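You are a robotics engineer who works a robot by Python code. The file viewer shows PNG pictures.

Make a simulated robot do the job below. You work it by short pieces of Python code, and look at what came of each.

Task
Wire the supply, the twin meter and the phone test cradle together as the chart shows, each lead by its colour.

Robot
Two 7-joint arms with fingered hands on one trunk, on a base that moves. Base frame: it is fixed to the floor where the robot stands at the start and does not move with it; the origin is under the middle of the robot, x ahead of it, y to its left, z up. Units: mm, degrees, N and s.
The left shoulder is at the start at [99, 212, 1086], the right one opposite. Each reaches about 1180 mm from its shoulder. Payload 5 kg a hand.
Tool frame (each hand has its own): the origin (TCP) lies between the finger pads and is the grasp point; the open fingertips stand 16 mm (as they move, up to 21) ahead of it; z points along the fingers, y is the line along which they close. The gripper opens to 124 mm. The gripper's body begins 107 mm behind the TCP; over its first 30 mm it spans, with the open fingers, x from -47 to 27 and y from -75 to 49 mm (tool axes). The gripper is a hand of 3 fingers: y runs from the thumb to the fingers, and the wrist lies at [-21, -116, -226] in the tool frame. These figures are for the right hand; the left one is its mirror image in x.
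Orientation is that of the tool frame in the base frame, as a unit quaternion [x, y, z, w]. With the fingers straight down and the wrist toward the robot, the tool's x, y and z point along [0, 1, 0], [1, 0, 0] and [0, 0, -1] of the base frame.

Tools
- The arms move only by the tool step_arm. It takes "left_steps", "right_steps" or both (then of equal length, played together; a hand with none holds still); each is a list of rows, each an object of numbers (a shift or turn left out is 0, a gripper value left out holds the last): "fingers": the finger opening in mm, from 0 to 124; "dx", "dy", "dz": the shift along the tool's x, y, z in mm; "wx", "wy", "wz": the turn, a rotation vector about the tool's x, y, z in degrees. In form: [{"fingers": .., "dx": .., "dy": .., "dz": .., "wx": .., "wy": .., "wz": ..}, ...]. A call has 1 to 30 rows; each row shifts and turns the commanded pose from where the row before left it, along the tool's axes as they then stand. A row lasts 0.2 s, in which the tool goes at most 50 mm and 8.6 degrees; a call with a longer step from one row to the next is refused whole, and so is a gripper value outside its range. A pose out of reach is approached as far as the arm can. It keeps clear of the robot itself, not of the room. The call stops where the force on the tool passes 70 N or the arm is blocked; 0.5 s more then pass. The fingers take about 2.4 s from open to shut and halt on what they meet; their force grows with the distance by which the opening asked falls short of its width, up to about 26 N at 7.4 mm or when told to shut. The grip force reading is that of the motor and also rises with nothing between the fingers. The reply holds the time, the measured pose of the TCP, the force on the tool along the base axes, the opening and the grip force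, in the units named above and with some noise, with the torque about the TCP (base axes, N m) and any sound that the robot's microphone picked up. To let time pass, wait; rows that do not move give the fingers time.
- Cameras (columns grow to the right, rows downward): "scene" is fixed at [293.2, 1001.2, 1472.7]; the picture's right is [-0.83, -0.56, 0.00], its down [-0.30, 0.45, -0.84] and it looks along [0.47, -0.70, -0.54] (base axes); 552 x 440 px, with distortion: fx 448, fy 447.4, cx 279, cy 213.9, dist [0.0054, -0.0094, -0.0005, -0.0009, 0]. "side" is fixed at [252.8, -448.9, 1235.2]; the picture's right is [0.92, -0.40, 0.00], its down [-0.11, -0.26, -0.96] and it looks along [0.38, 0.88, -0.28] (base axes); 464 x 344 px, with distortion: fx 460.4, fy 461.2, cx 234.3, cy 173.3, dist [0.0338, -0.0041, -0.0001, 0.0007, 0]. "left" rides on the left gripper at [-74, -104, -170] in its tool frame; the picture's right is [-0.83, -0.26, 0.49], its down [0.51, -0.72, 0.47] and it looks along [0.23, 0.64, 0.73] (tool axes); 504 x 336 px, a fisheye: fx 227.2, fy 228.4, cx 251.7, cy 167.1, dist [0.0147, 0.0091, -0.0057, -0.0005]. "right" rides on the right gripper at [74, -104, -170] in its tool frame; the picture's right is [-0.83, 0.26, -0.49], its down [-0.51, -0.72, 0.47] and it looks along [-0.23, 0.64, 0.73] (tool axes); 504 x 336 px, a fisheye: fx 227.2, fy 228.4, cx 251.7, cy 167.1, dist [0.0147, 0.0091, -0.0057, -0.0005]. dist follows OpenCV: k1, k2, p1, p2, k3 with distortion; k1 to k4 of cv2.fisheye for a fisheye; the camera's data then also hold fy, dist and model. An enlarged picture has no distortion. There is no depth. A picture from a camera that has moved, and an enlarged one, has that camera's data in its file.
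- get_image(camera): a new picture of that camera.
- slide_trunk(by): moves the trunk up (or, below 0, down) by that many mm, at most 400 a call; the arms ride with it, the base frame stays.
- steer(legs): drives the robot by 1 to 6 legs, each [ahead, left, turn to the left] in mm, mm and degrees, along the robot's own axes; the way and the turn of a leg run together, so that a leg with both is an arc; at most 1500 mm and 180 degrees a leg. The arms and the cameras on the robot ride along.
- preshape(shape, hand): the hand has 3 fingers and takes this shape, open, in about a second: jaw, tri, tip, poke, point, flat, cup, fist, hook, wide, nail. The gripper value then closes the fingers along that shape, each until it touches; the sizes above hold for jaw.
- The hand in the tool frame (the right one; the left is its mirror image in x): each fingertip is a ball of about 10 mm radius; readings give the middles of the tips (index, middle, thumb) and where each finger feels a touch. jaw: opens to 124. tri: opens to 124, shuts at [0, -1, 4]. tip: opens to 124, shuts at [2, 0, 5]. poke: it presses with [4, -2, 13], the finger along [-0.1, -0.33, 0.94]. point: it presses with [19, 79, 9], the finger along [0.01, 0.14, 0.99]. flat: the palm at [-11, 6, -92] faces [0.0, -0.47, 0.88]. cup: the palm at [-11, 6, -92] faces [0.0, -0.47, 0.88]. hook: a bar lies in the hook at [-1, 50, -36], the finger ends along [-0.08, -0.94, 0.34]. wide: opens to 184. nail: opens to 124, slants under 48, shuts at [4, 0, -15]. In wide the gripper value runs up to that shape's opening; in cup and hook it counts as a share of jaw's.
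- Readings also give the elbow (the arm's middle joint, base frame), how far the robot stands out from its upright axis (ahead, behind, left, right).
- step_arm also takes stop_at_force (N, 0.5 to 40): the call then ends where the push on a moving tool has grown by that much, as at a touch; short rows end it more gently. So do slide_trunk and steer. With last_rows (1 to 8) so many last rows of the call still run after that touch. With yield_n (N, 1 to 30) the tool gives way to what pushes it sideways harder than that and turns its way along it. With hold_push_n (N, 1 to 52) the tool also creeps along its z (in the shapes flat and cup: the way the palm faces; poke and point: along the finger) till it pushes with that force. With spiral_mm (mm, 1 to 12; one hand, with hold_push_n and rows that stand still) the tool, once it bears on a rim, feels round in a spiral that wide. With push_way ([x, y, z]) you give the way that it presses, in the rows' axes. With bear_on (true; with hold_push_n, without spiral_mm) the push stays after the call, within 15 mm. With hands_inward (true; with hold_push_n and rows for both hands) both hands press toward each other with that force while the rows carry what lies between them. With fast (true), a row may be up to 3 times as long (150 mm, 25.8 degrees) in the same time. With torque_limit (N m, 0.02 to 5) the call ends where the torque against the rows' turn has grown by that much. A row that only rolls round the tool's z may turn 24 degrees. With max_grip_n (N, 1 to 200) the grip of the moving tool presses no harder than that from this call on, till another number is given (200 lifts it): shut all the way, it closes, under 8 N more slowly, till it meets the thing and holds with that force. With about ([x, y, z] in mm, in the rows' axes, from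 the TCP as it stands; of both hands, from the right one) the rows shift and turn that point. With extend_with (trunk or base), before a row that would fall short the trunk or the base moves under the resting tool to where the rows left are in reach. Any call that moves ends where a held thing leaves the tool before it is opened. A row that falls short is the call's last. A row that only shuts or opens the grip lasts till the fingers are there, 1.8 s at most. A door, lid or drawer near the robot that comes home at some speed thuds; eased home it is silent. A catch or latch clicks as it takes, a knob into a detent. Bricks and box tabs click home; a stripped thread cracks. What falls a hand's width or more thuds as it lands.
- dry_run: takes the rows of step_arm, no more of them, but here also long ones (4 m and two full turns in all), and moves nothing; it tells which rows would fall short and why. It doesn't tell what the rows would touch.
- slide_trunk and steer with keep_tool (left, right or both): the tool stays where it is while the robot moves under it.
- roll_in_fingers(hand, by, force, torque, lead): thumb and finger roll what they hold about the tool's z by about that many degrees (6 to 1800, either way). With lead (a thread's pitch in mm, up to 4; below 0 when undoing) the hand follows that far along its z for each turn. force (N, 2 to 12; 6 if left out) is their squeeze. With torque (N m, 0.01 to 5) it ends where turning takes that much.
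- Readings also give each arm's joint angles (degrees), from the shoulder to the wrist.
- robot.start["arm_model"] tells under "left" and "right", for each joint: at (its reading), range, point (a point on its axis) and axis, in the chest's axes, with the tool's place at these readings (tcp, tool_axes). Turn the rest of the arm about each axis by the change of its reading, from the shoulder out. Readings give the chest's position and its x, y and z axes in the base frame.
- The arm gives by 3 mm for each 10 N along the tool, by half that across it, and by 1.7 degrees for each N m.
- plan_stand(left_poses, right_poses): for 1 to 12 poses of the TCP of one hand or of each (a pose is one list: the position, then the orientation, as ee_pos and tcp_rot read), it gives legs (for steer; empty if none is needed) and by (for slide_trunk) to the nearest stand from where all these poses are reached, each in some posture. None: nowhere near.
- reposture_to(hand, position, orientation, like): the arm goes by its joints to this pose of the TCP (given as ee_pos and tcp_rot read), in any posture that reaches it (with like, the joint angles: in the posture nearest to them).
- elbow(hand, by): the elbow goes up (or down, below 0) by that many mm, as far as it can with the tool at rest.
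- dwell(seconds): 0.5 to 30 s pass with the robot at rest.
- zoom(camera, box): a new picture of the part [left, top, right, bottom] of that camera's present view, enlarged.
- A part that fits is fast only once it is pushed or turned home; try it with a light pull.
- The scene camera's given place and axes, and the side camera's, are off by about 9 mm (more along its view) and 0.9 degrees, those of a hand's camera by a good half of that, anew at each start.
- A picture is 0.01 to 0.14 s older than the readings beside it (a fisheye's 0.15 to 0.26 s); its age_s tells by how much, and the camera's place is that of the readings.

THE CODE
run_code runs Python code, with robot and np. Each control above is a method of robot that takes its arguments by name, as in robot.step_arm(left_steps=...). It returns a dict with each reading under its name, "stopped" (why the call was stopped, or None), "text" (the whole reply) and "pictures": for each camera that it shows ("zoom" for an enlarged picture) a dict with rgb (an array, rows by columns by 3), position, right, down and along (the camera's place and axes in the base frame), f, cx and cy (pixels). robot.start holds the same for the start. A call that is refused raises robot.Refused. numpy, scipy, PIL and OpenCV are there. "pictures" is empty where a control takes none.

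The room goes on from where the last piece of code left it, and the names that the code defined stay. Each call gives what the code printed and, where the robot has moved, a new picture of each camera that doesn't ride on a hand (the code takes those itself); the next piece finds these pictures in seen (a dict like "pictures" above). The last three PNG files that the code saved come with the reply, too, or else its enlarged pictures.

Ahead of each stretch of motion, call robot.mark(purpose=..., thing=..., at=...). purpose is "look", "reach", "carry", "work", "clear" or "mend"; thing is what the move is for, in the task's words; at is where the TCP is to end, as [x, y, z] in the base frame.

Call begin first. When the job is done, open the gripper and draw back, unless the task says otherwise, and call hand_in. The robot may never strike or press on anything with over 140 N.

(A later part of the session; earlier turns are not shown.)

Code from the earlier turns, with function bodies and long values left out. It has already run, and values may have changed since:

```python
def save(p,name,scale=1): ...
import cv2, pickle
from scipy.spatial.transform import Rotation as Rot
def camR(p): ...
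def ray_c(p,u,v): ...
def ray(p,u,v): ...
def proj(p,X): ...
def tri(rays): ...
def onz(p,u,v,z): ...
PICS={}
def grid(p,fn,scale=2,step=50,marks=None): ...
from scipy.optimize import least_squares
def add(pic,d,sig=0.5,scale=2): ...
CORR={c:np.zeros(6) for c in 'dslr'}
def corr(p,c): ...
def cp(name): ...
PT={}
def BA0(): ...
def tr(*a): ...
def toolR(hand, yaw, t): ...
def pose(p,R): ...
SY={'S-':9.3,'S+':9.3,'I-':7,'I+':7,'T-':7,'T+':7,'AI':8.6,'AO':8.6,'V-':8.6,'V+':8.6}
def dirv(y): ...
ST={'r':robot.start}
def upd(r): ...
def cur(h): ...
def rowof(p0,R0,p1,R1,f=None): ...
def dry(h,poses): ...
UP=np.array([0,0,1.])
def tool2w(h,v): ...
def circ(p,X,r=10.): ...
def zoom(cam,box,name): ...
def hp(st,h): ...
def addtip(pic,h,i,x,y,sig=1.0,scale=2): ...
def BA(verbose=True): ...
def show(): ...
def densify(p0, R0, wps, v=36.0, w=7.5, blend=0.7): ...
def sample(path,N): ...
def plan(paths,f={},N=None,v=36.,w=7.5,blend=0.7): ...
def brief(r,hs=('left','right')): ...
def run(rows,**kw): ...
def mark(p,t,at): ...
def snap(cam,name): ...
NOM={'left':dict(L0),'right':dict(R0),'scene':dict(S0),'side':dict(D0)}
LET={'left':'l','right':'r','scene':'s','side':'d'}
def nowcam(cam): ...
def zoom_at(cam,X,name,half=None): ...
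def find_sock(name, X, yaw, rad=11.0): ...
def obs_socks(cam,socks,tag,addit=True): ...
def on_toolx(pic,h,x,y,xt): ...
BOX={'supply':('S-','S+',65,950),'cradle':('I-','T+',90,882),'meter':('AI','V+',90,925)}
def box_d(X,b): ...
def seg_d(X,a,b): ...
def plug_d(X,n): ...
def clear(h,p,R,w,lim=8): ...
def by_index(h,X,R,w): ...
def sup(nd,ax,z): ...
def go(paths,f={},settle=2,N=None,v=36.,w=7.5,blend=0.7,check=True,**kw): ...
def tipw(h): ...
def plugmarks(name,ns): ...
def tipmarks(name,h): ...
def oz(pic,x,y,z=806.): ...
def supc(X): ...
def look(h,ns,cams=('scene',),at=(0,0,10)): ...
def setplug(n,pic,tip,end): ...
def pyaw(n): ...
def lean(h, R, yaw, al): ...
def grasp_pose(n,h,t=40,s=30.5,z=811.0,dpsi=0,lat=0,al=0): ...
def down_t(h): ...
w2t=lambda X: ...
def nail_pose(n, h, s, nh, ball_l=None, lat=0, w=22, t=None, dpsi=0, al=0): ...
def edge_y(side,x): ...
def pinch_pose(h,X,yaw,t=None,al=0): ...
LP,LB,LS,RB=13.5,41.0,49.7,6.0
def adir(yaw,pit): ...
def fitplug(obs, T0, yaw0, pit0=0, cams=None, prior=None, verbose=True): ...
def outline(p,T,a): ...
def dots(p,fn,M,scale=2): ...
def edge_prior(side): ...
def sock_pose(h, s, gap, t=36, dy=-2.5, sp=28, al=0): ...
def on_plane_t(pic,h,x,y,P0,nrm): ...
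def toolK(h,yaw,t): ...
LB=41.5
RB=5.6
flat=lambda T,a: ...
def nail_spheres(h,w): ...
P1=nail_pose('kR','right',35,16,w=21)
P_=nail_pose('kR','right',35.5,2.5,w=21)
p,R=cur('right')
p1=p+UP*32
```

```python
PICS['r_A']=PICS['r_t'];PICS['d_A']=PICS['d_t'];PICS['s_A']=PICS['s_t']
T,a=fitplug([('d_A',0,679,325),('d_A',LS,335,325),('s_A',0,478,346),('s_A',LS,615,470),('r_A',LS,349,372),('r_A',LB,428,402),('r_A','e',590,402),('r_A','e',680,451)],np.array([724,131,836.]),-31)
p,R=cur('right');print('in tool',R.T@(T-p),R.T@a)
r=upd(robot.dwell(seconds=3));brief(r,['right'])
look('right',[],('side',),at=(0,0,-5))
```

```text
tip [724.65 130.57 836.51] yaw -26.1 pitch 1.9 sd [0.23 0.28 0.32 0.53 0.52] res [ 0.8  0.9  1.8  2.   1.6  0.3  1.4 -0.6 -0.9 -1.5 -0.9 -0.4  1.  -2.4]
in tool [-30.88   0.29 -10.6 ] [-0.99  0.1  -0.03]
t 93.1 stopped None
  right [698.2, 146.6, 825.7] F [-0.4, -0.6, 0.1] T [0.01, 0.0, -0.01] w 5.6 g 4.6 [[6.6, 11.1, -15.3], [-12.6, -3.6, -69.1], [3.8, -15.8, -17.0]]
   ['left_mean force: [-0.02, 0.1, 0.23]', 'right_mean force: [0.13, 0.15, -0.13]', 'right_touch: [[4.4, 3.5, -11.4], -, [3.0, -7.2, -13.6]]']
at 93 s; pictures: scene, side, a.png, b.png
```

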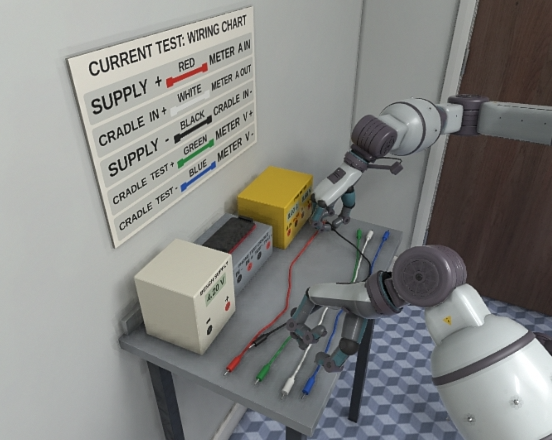

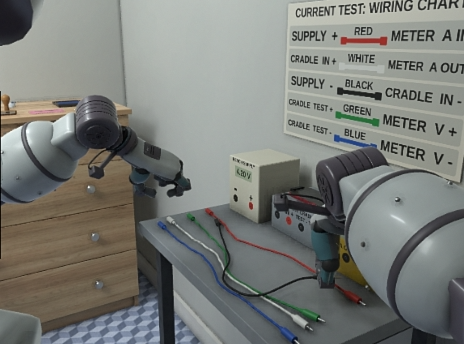

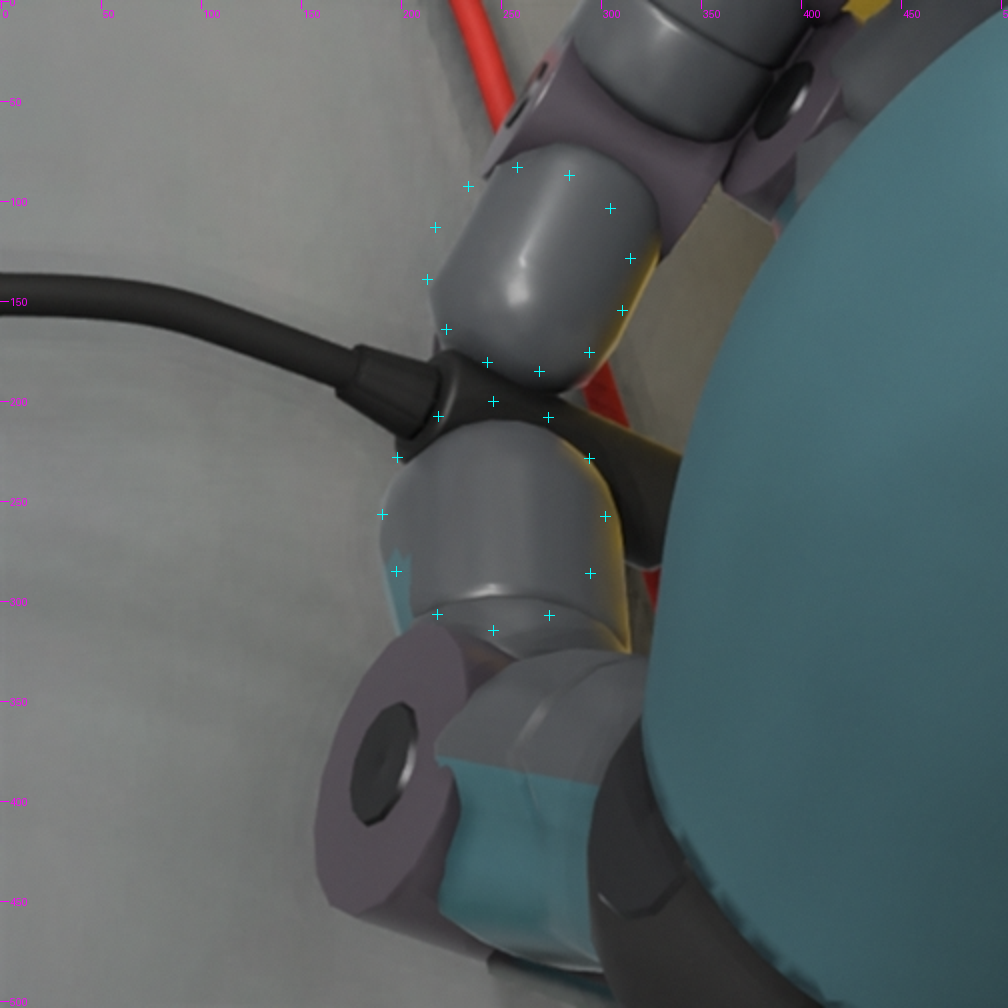

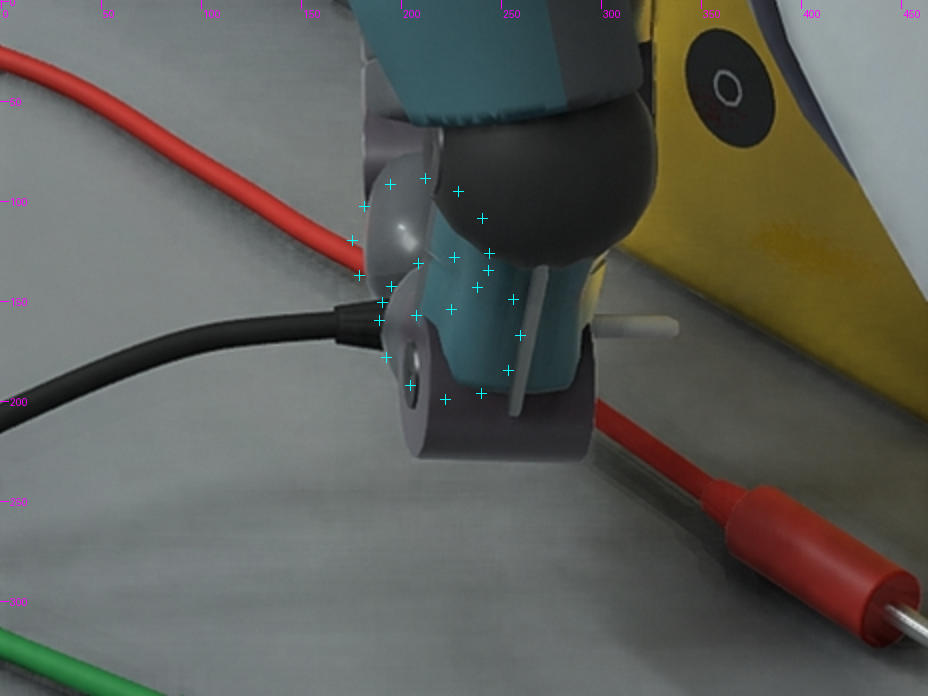

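```python
mark('carry','black lead, right plug',cur('right')[0])
r=run({'right_steps':[{'fingers':0.0}]+[{'dx':0.0}]*4},max_grip_n=12)
look('right',[],('side',),at=(0,0,-5))
```

```text
t 94.2 stopped None
  right [698.2, 146.6, 825.7] F [0.7, -0.1, -0.3] T [0.04, 0.02, 0.02] w 4.7 g 11.9 [[6.4, 11.4, -13.8], [-12.1, -2.9, -70.7], [3.6, -13.8, -16.6]]
   ['left_mean force: [-0.19, -0.01, -0.13]', 'right_mean force: [0.1, -0.25, -0.07]', 'right_touch: [[4.7, 3.7, -10.5], -, [3.6, -7.2, -13.1]]', "right joints allow a turn about the tool's z of: [150.0, -190.0]"]
at 94 s; pictures: scene, side, a.png, b.png
```

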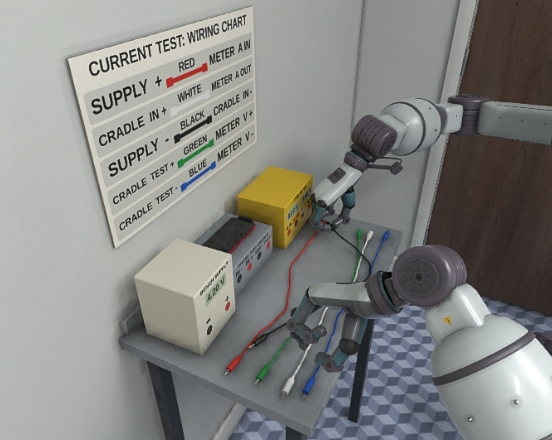

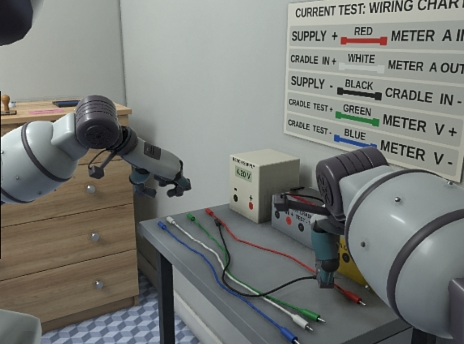

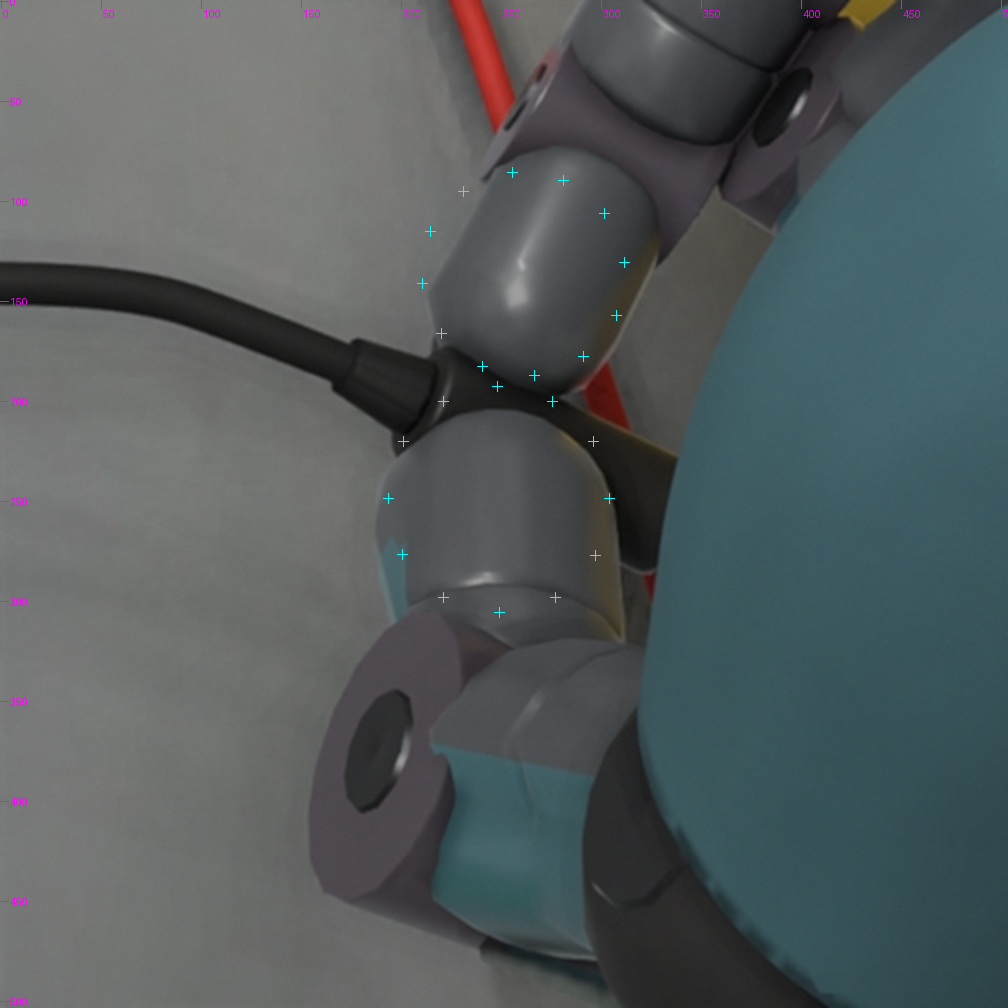

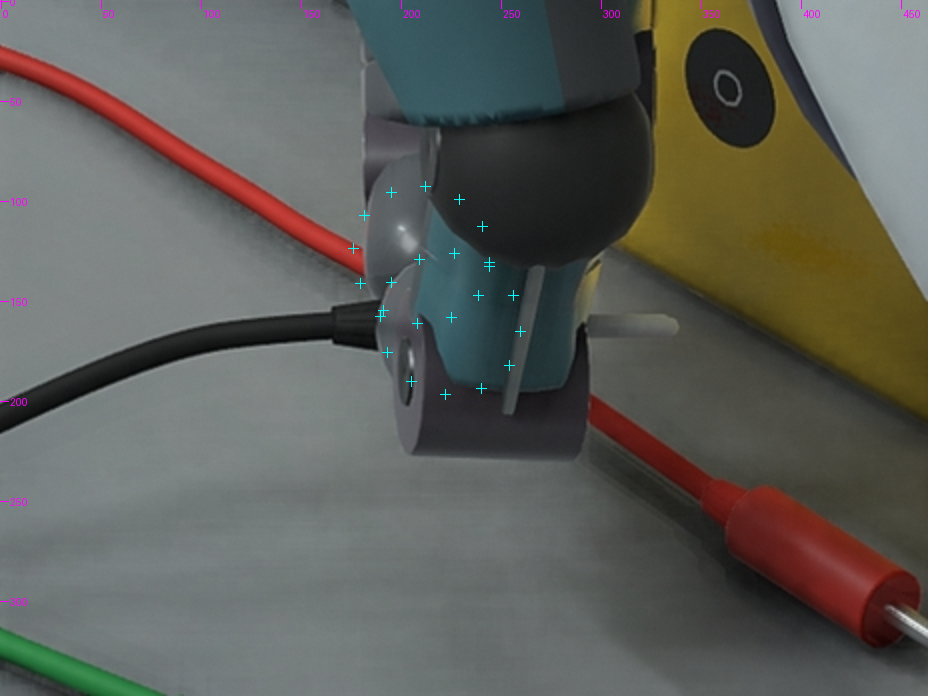

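```python
HELD={'right':(np.array([-30.9,-0.5,-10.6]),np.array([-0.998,0.06,-0.025]))}
def held_pose(h,tip,yaw,pit=0,al=0):
    # tool pose that puts the held plug's tip at 'tip', pointing along yaw/pit, with the hand rolled by al (top toward the thumb)
    Tt,at=HELD[h];at=at/np.linalg.norm(at);m=1 if h=='right' else -1
    e=np.array([0,1.,0]);e=e-at*(e@at);e/=np.linalg.norm(e);Bt=np.array([at,e,np.cross(at,e)]).T
    a=adir(yaw,pit);ew=np.cross(UP,a);ew=ew/np.linalg.norm(ew)*m
    ew=Rot.from_rotvec(a*np.radians(al)*m).as_matrix()@ew
    R=np.array([a,ew,np.cross(a,ew)]).T@Bt.T
    return np.array(tip,float)-R@Tt,R
def before(s,gap): return PT[s]-dirv(SY[s])*gap
W=[held_pose('right',[715,200,842],-18,1,3),held_pose('right',[715,300,844],-2,0,8),held_pose('right',[728,405,842],6,0,14),held_pose('right',before('I-',14),SY['I-'],0,15)+(12,)]
for P_ in W+[held_pose('right',before('I-',-4),SY['I-'],0,15)]: print([c for c in clear('right',P_[0],P_[1],5,10) if c[2] in BOX])
mark('carry','black lead, right plug',W[-1][0])
r=go({'right':W},v=22,w=5,blend=1.0,settle=3)
print(cur('right')[0]-W[-1][0])
look('right',[],('scene','left'),at=(-15,0,-10))
```

```text
[]
[]
[]
[(5.8, 'mpip', 'supply')]
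[(1.0, 'mdip', 'cradle'), (1.0, 'mpip', 'cradle'), (1.4, 'pip', 'supply'), (4.5, 'mpip', 'supply')]
t 98.3 stopped None
  right [715.4, 430.3, 829.6] F [0.6, -0.2, -0.2] T [-0.06, 0.0, 0.0] w 4.2 g 12.0 [[6.8, 10.9, -13.7], [-12.1, -2.9, -70.7], [4.3, -14.2, -16.6]]
   ['left_mean force: [-0.07, 0.12, -0.19]', 'right_mean force: [0.3, -0.08, -0.05]', 'right_touch: [[4.1, 4.4, -9.7], -, [3.7, -5.7, -13.6]]', "right joints allow a turn about the tool's z of: [140.0, -50.0]"]
[-2.61  0.05 -1.32]
at 98 s; pictures: scene, side, a.png, b.png, c.png
```

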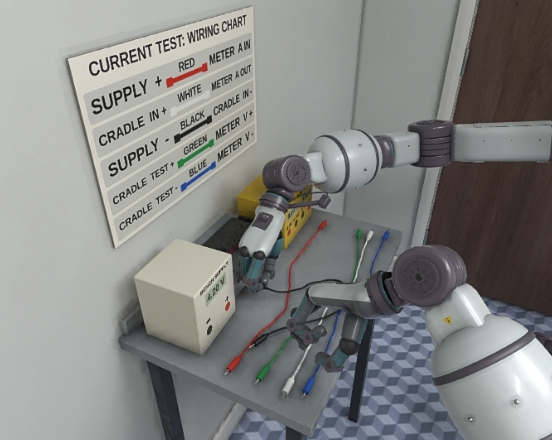

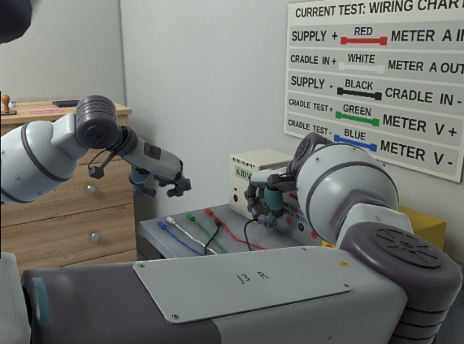

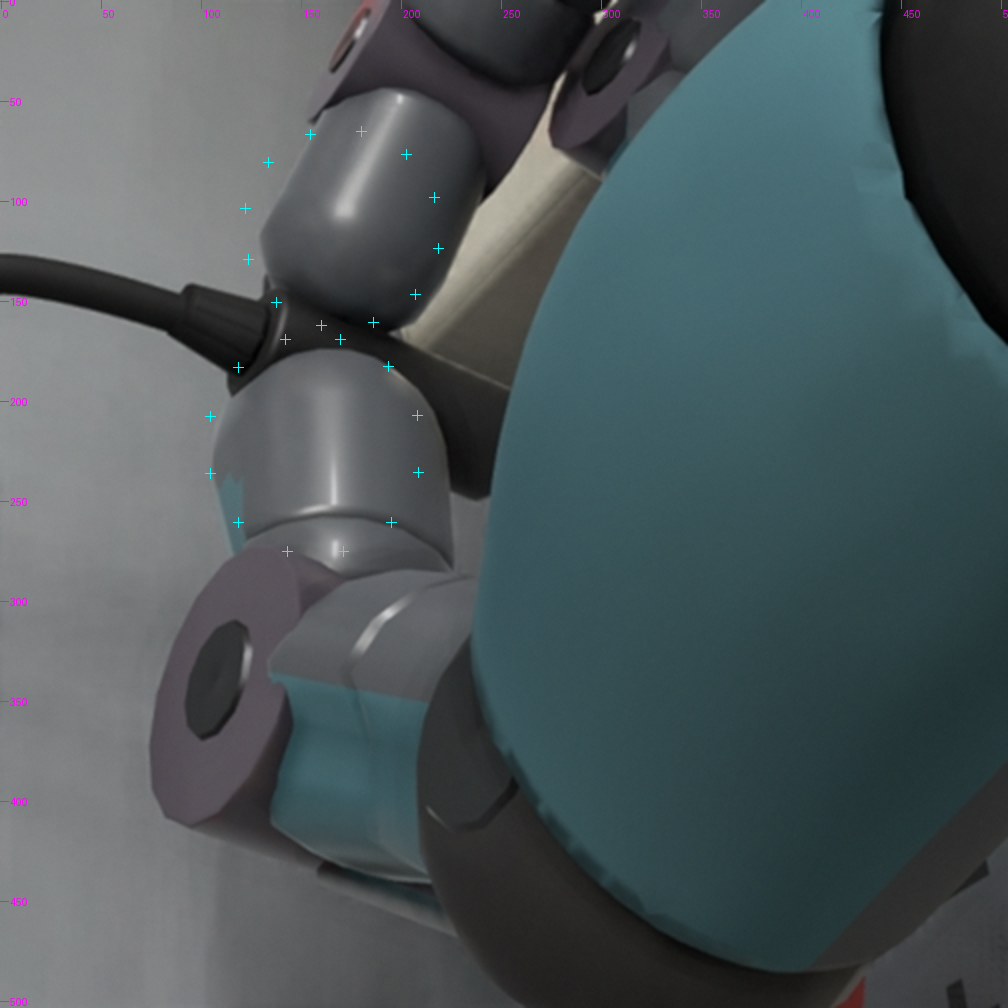

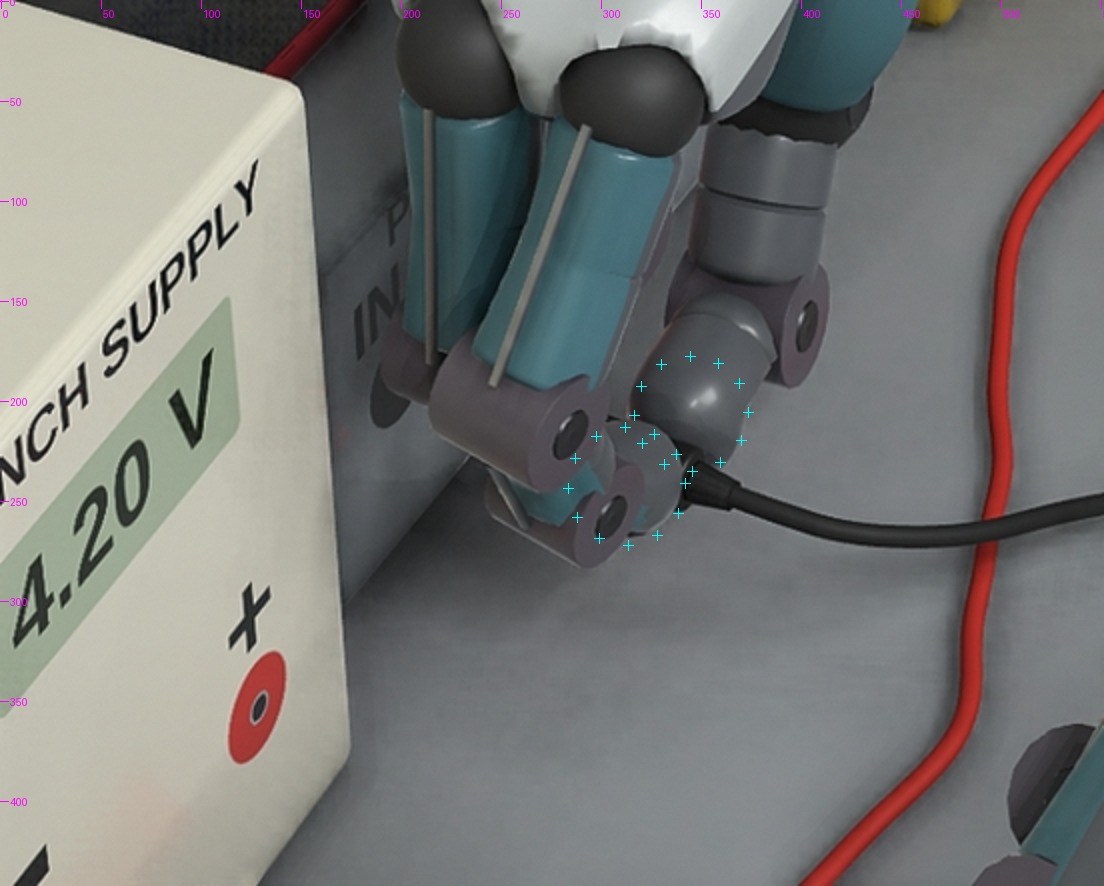

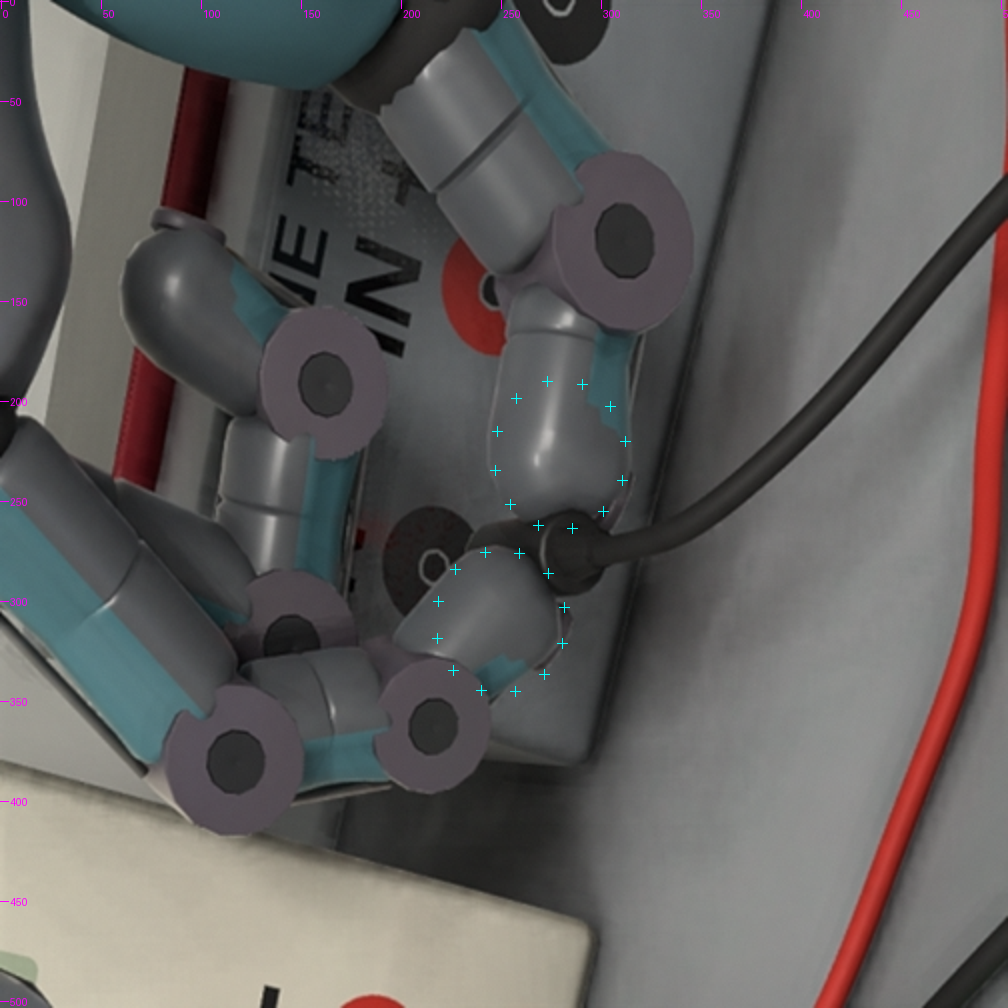

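```python
from scipy.ndimage import map_coordinates, gaussian_filter
from scipy.optimize import minimize
SOCKS=['S-','S+','I-','I+','T-','T+','AI','AO','V-','V+']
def find_sock2(p,s,rng=5.):
    X=PT[s];u=np.cross(UP,dirv(SY[s]));g=np.arange(-17,17.01,0.2)
    A,B=np.meshgrid(g,g);W=X+A[...,None]*u+B[...,None]*UP
    c=(W-p['position'])@camR(p).T
    if c[...,2].min()<=1: return None
    mx=(p['f']*c[...,0]/c[...,2]+p['cx']).astype('f4');my=(p['f']*c[...,1]/c[...,2]+p['cy']).astype('f4')
    H,Wd=p['rgb'].shape[:2]
    if not(0<mx[85,85]<Wd and 0<my[85,85]<H): return None
    im=cv2.remap(np.asarray(p['rgb']).astype('f4'),mx,my,cv2.INTER_LINEAR,borderMode=cv2.BORDER_REPLICATE)
    L=np.log(im[...,1]+12);L=gaussian_filter(L,1.5);gy,gx=np.gradient(L)
    th=np.linspace(0,2*np.pi,120,endpoint=False);cs,sn=np.cos(th),np.sin(th)
    def rad(a,b,r_=9.42):
        co=[(b+r_*sn+17)/.2,(a+r_*cs+17)/.2];return map_coordinates(gx,co,order=1)*cs+map_coordinates(gy,co,order=1)*sn
    sc=lambda a,b,r_=9.42:np.clip(rad(a,b,r_),0,0.06).mean()
    gg=np.arange(-rng,rng+.01,0.4);S=np.array([[sc(a,b) for a in gg] for b in gg]);i,j=np.unravel_index(S.argmax(),S.shape);a,b=gg[j],gg[i]
    rs=np.arange(8.4,10.5,0.05)
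    for it in range(3):
        G=np.array([rad(a,b,r_) for r_ in rs]);k=G.argmax(0);m=G.max(0);ok=(m>max(0.02,0.45*np.percentile(m,85)))&(k>0)&(k<len(rs)-1)
        if ok.sum()<30: return None
        P=np.c_[a+rs[k]*cs,b+rs[k]*sn][ok]
        so=least_squares(lambda x:np.r_[np.hypot(*(P-x[:2]).T)-x[2],(x[2]-9.42)*2],[a,b,9.42],loss='cauchy',f_scale=0.12);a,b=so.x[:2]
    fr=(np.abs(so.fun[:-1])<0.2).sum()/120
    return proj(p,X+a*u+b*UP),(a,b),fr
LOC={}
def relocate(cam,socks=SOCKS,minfr=0.55,verbose=True):
    c=nowcam(cam);H,W=NOM[cam]['rgb'].shape[:2];ob=[];L=LET[cam]
    for s in socks:
        u,v=proj(c,PT[s]);d=PT[s]-c['position']
        if not(3<u<W-3 and 3<v<H-3) or d@dirv(SY[s])/np.linalg.norm(d)<0.2: continue
        if cam in('left','right') and np.hypot(u-252,v-167)>245: continue
        p=zoom_at(cam,PT[s],L+'_loc');res=find_sock2(corr(p,CORR[L]),s)
        if res and res[2]>=minfr: ob.append((p,s,res))
    sg=np.array([1.2,1.2,1.2,.25,.25,.25]) if cam in('left','right') else np.array([.5,.5,.5,.05,.05,.05])
    def f(x): return np.concatenate([(proj(corr(p,CORR[L]+x),PT[s])-r[0])*np.linalg.norm(PT[s]-p['position'])/p['f']/0.2 for p,s,r in ob]+[x/sg])
    so=least_squares(f,np.zeros(6));LOC[L]=(ST['r']['t'],so.x)
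    if verbose: print(cam,[(s,np.round(r[1],1).tolist(),round(r[2],2)) for p,s,r in ob],'->',so.x,'res',np.abs(so.fun[:-6]).max().round(1) if ob else None)
    return ob
def cp(name):
    p=PICS[name];L=name[0];x=LOC[L][1] if L in LOC and p['st']['t']==LOC[L][0] else 0
    return corr(p,CORR[L]+x)
for cam in ('right','left','scene','side'): relocate(cam)
def heldw(h):
    p,R=cur(h);return p+R@HELD[h][0],R@HELD[h][1]/np.linalg.norm(HELD[h][1])
T,a=heldw('right');print(T,a)
for cam,fn in (('right','a.png'),('side','b.png'),('left','c.png')):
    n=LET[cam]+'_m';zoom_at(cam,T-a*22,n,36 if cam!='side' else None);dots(PICS[n],fn,outline(cp(n),T,a)+[proj(cp(n),PT['I-'])])
```

```text
right [('T-', [-1.9, 0.0], np.float64(1.0))] -> [ 0.02 -0.96  0.75  0.17 -0.02 -0.03] res 0.1
left [('S+', [0.1, -1.1], np.float64(1.0)), ('I-', [0.2, -1.2], np.float64(0.56)), ('T-', [0.4, -1.2], np.float64(0.72))] -> [-0.3   0.31 -0.67  0.08 -0.08 -0.04] res 0.2
scene [('S-', [0.4, 0.4], np.float64(1.0)), ('S+', [0.4, 0.2], np.float64(0.98)), ('AI', [0.1, -0.1], np.float64(0.88)), ('AO', [0.2, 0.2], np.float64(0.8)), ('V-', [0.2, 0.2], np.float64(0.75))] -> [ 0.13 -0.05  0.18 -0.   -0.   -0.01] res 0.5
side [('S-', [-0.6, -0.1], np.float64(0.96)), ('I+', [-0.5, 0.1], np.float64(1.0)), ('T-', [-0.5, -0.0], np.float64(1.0)), ('T+', [-0.5, 0.0], np.float64(0.68))] -> [-0.07  0.   -0.01  0.01 -0.01  0.01] res 0.6
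[746.88 429.26 838.3 ] [ 0.99  0.12 -0.01]
at 98 s; pictures: a.png, b.png, c.png
```

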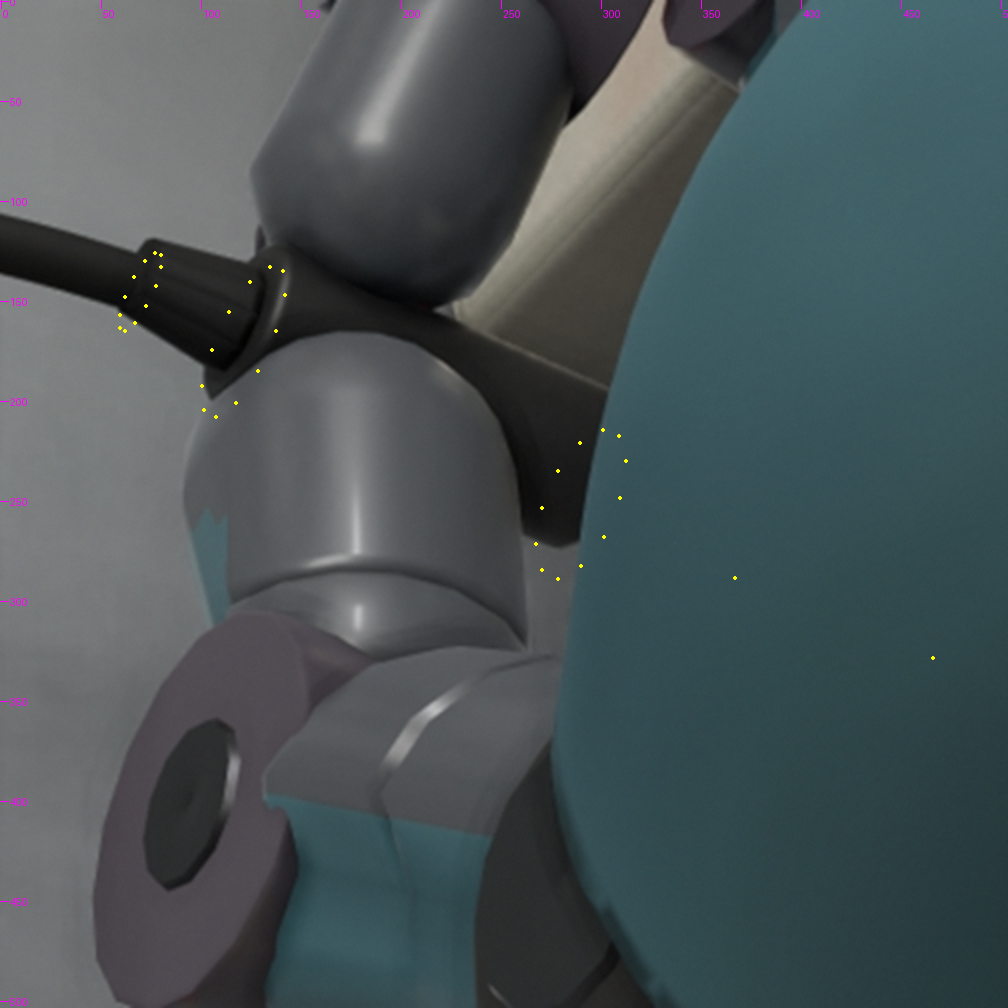

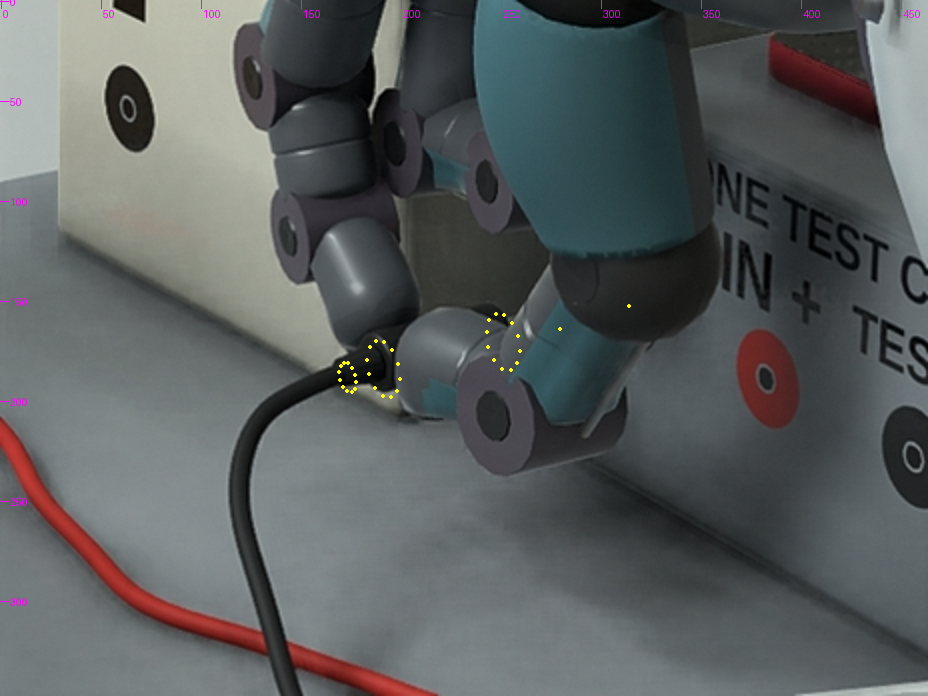

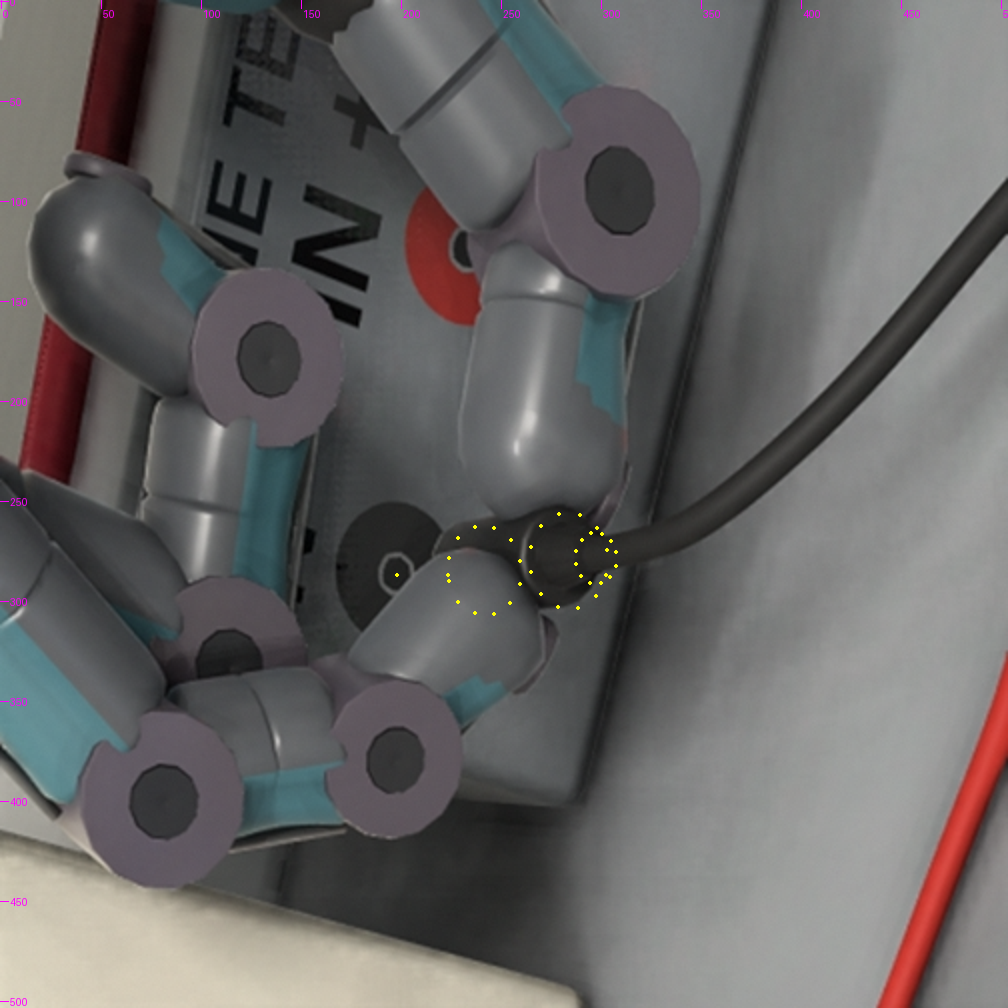

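```python
def fitplug(obs,T0,yaw0,pit0=0,prior=None,verbose=True):
    Rr=[(ray(cp(o[0]),o[2]/2-.5,o[3]/2-.5),o[1],o[4] if len(o)>4 else 0.3) for o in obs]
    th=np.linspace(0,2*np.pi,721)
    def f(x):
        T=x[:3];a=adir(x[3],x[4]);r=[]
        for (o,d),k,sg in Rr:
            if k in('e','p'):
                n=np.cross(d,a);n/=np.linalg.norm(n);r.append([(abs((o-T)@n)-(RB if k=='e' else 2.0))/sg])
            elif k in('f','b'):
                C=T-a*(LP+0.4 if k=='f' else LB-0.4);u=np.cross(a,UP);u/=np.linalg.norm(u);v=np.cross(a,u)
                P=C+(RB-0.1)*(np.cos(th)[:,None]*u+np.sin(th)[:,None]*v)-o;dist=np.linalg.norm(np.cross(P,d),axis=1).min()
                X=o+d*((C-o)@a)/(d@a);r.append([dist*np.sign(np.linalg.norm(X-C)-RB+0.1)/sg])
            else:
                X=T-a*k-o;e1=np.cross(d,UP);e1/=np.linalg.norm(e1);e2=np.cross(d,e1);r.append([X@e1/sg,X@e2/sg])
        r.append([(x[3]-yaw0)/25,(x[4]-pit0)/25]);r.append((T-T0)/40)
        if prior is not None: r.append(prior(T,a))
        return np.concatenate(r)
    so=least_squares(f,[*T0,yaw0,pit0],diff_step=1e-4,x_scale=1.0,jac=lambda x:np.array([(f(x+0.1*e)-f(x-0.1*e))/0.2 for e in np.eye(5)]).T);x=so.x;sd=np.sqrt(np.diag(np.linalg.inv(so.jac.T@so.jac)))
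    if verbose:
        print('tip',x[:3],'yaw %.1f pitch %.1f'%(x[3],x[4]),'sd',sd);i=0;out=[]
        for o in obs:
            n=1 if isinstance(o[1],str) else 2;out.append('%s/%s:%s'%(o[0][0],o[1],so.fun[i:i+n].round(1).tolist()));i+=n
        print('  res',' '.join(out))
    return x[:3],adir(x[3],x[4])
def sockc(X,s):
    n=dirv(SY[s]);return np.array([(X-PT[s])@n,(X-PT[s])@np.cross(UP,n),X[2]-PT[s][2]])
ob=[('r_m',LS,138,276),('r_m',LB,243,320),('r_m','e',470,327,.2),('r_m','e',608,386,.2),('r_m','e',523,533,.2),('r_m','f',570,545),
    ('d_m',LS,341,370,.5),('d_m','e',490,306,.4),('l_m',LB,562,556),('l_m','f',436,556),('l_m','f',447,532),('l_m','e',480,519),('s_t',LS,735,497,.4),('s_t',LB,693,483,.5)]
T,a=fitplug(ob,T,7,0);print('tip vs socket (in, left, up)',sockc(T,'I-'))
p,R=cur('right');print(R.T@(T-p),R.T@a)
for n,fn in (('r_m','a.png'),('d_m','b.png'),('l_m','c.png')): dots(PICS[n],fn,outline(cp(n),T,a)+[proj(cp(n),PT['I-'])])
```

```text
tip [745.55 429.69 841.64] yaw 7.7 pitch 2.0 sd [0.17 0.28 0.25 0.5  0.47]
  res r/49.7:[-1.1, 0.1] r/41.5:[-0.6, 0.3] r/e:[1.1] r/e:[1.8] r/e:[0.8] r/f:[0.8] d/49.7:[0.6, 0.8] d/e:[-2.5] l/41.5:[-0.5, -0.0] l/f:[-0.3] l/f:[0.1] l/e:[0.4] s/49.7:[-1.2, -1.0] s/41.5:[-0.9, -1.3]
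tip vs socket (in, left, up) [-17.81   0.87   1.84]
[-29.46   0.86 -13.63] [-0.99  0.08 -0.06]
at 98 s; pictures: a.png, b.png, c.png
```

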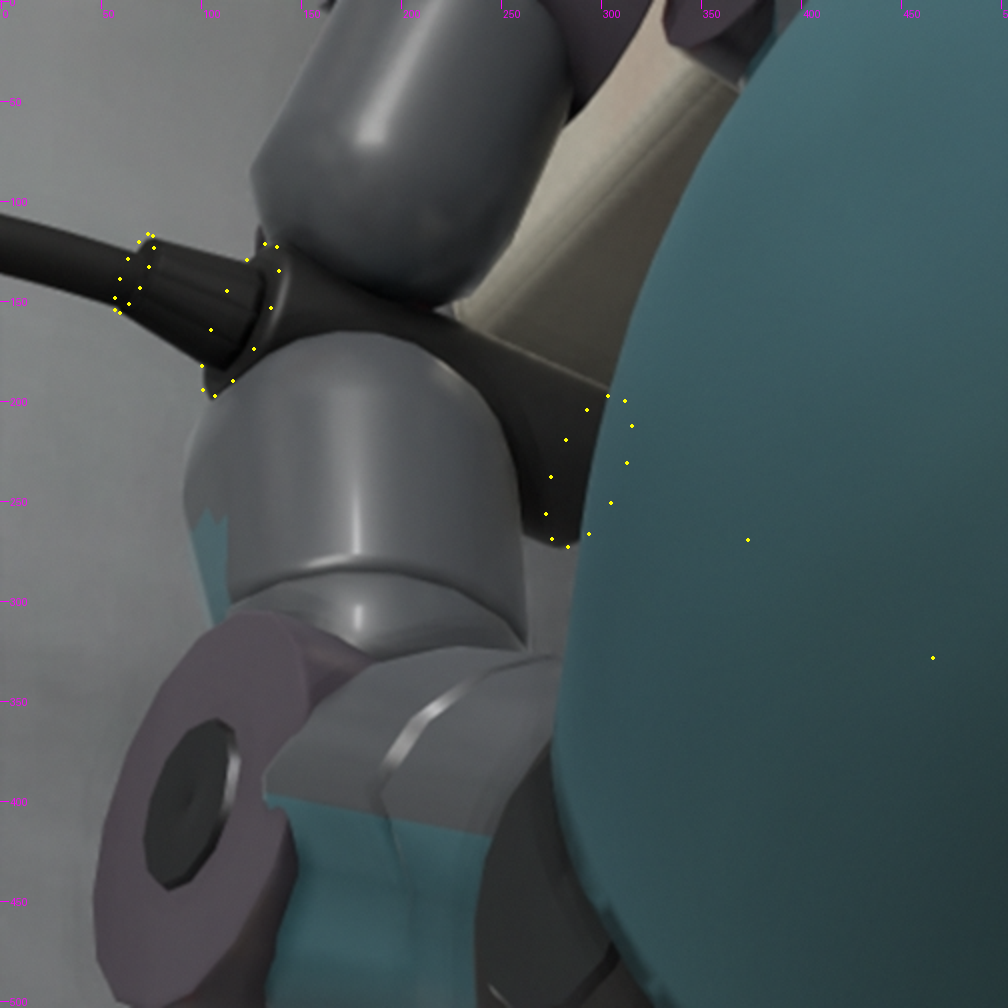

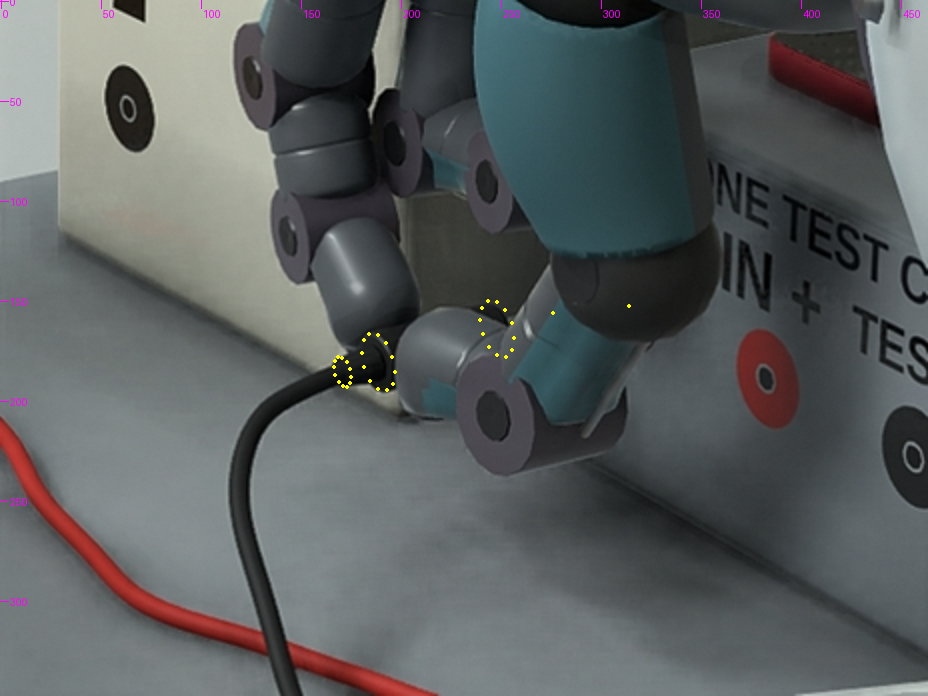

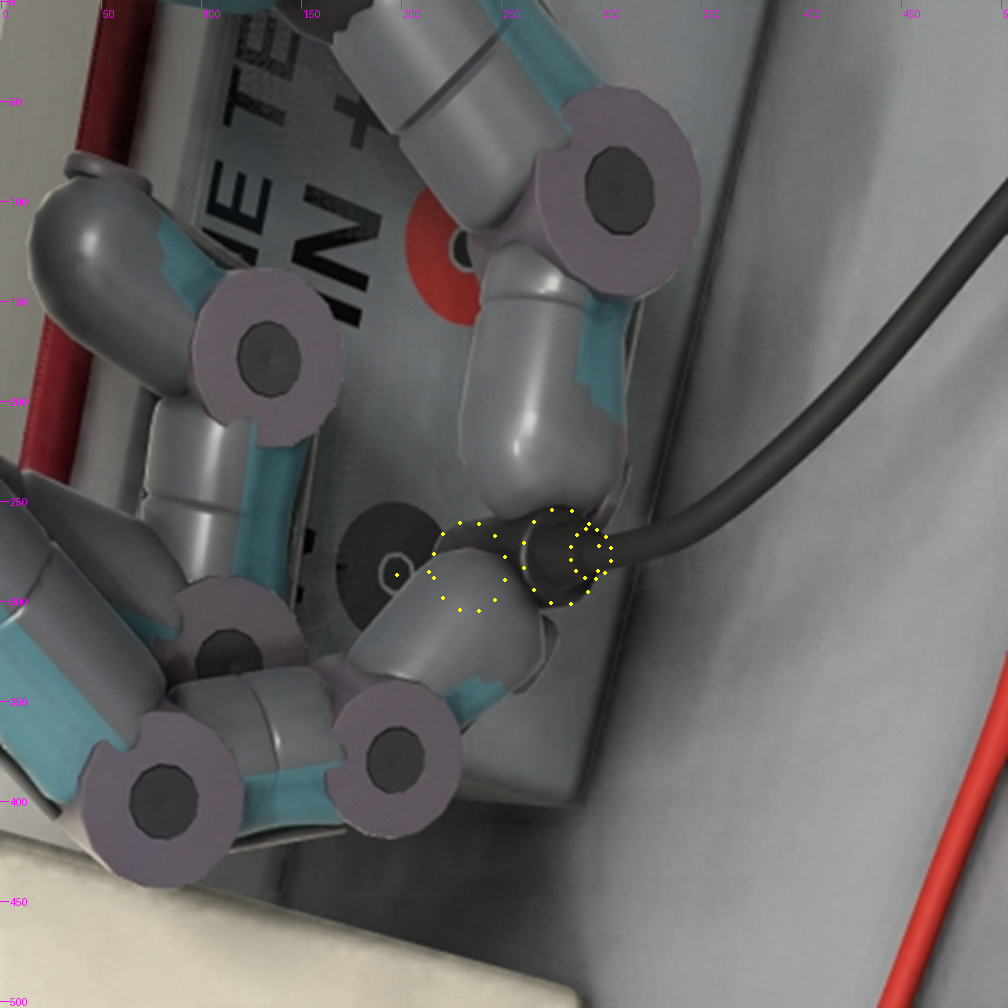

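```python
def sockw(v,s):
    n=dirv(SY[s]);return n*v[0]+np.cross(UP,n)*v[1]+UP*v[2]
p,R=cur('right');d=sockw([14.8,-0.7,-1.3],'I-');Tprev=T.copy();pprev=p.copy()
mark('carry','black lead, right plug',p+d)
r=go({'right':[(p+d,R)]},v=5,blend=0.5,settle=2,stop_at_force=4)
print('moved',sockc(cur('right')[0]-p+PT['I-'],'I-'))
T=T+cur('right')[0]-p
for cam in ('right','left','scene','side'): relocate(cam,verbose=False)
for cam,fn in (('right','a.png'),('scene','b.png'),('left','c.png')):
    n=LET[cam]+'_m';zoom_at(cam,T-a*22,n,36 if cam!='scene' else None);dots(PICS[n],fn,outline(cp(n),T,a)+[proj(cp(n),PT['I-'])])
print(sockc(T,'I-'))
```

```text
t 99.9 stopped None
  right [731.1, 431.5, 829.7] F [0.3, 0.2, 0.4] T [-0.03, 0.0, 0.02] w 4.2 g 12.3 [[6.8, 10.9, -13.7], [-12.1, -2.9, -70.7], [4.3, -14.2, -16.6]]
   ['left_mean force: [-0.12, 0.2, 0.01]', 'right_mean force: [-0.42, -0.28, -0.22]', 'right_touch: [[4.1, 3.9, -9.8], -, [4.4, -6.1, -13.0]]', "right joints allow a turn about the tool's z of: [30.0, -40.0]"]
moved [15.73 -0.75  0.1 ]
[-2.08  0.12  1.94]
at 100 s; pictures: scene, side, a.png, b.png, c.png
```

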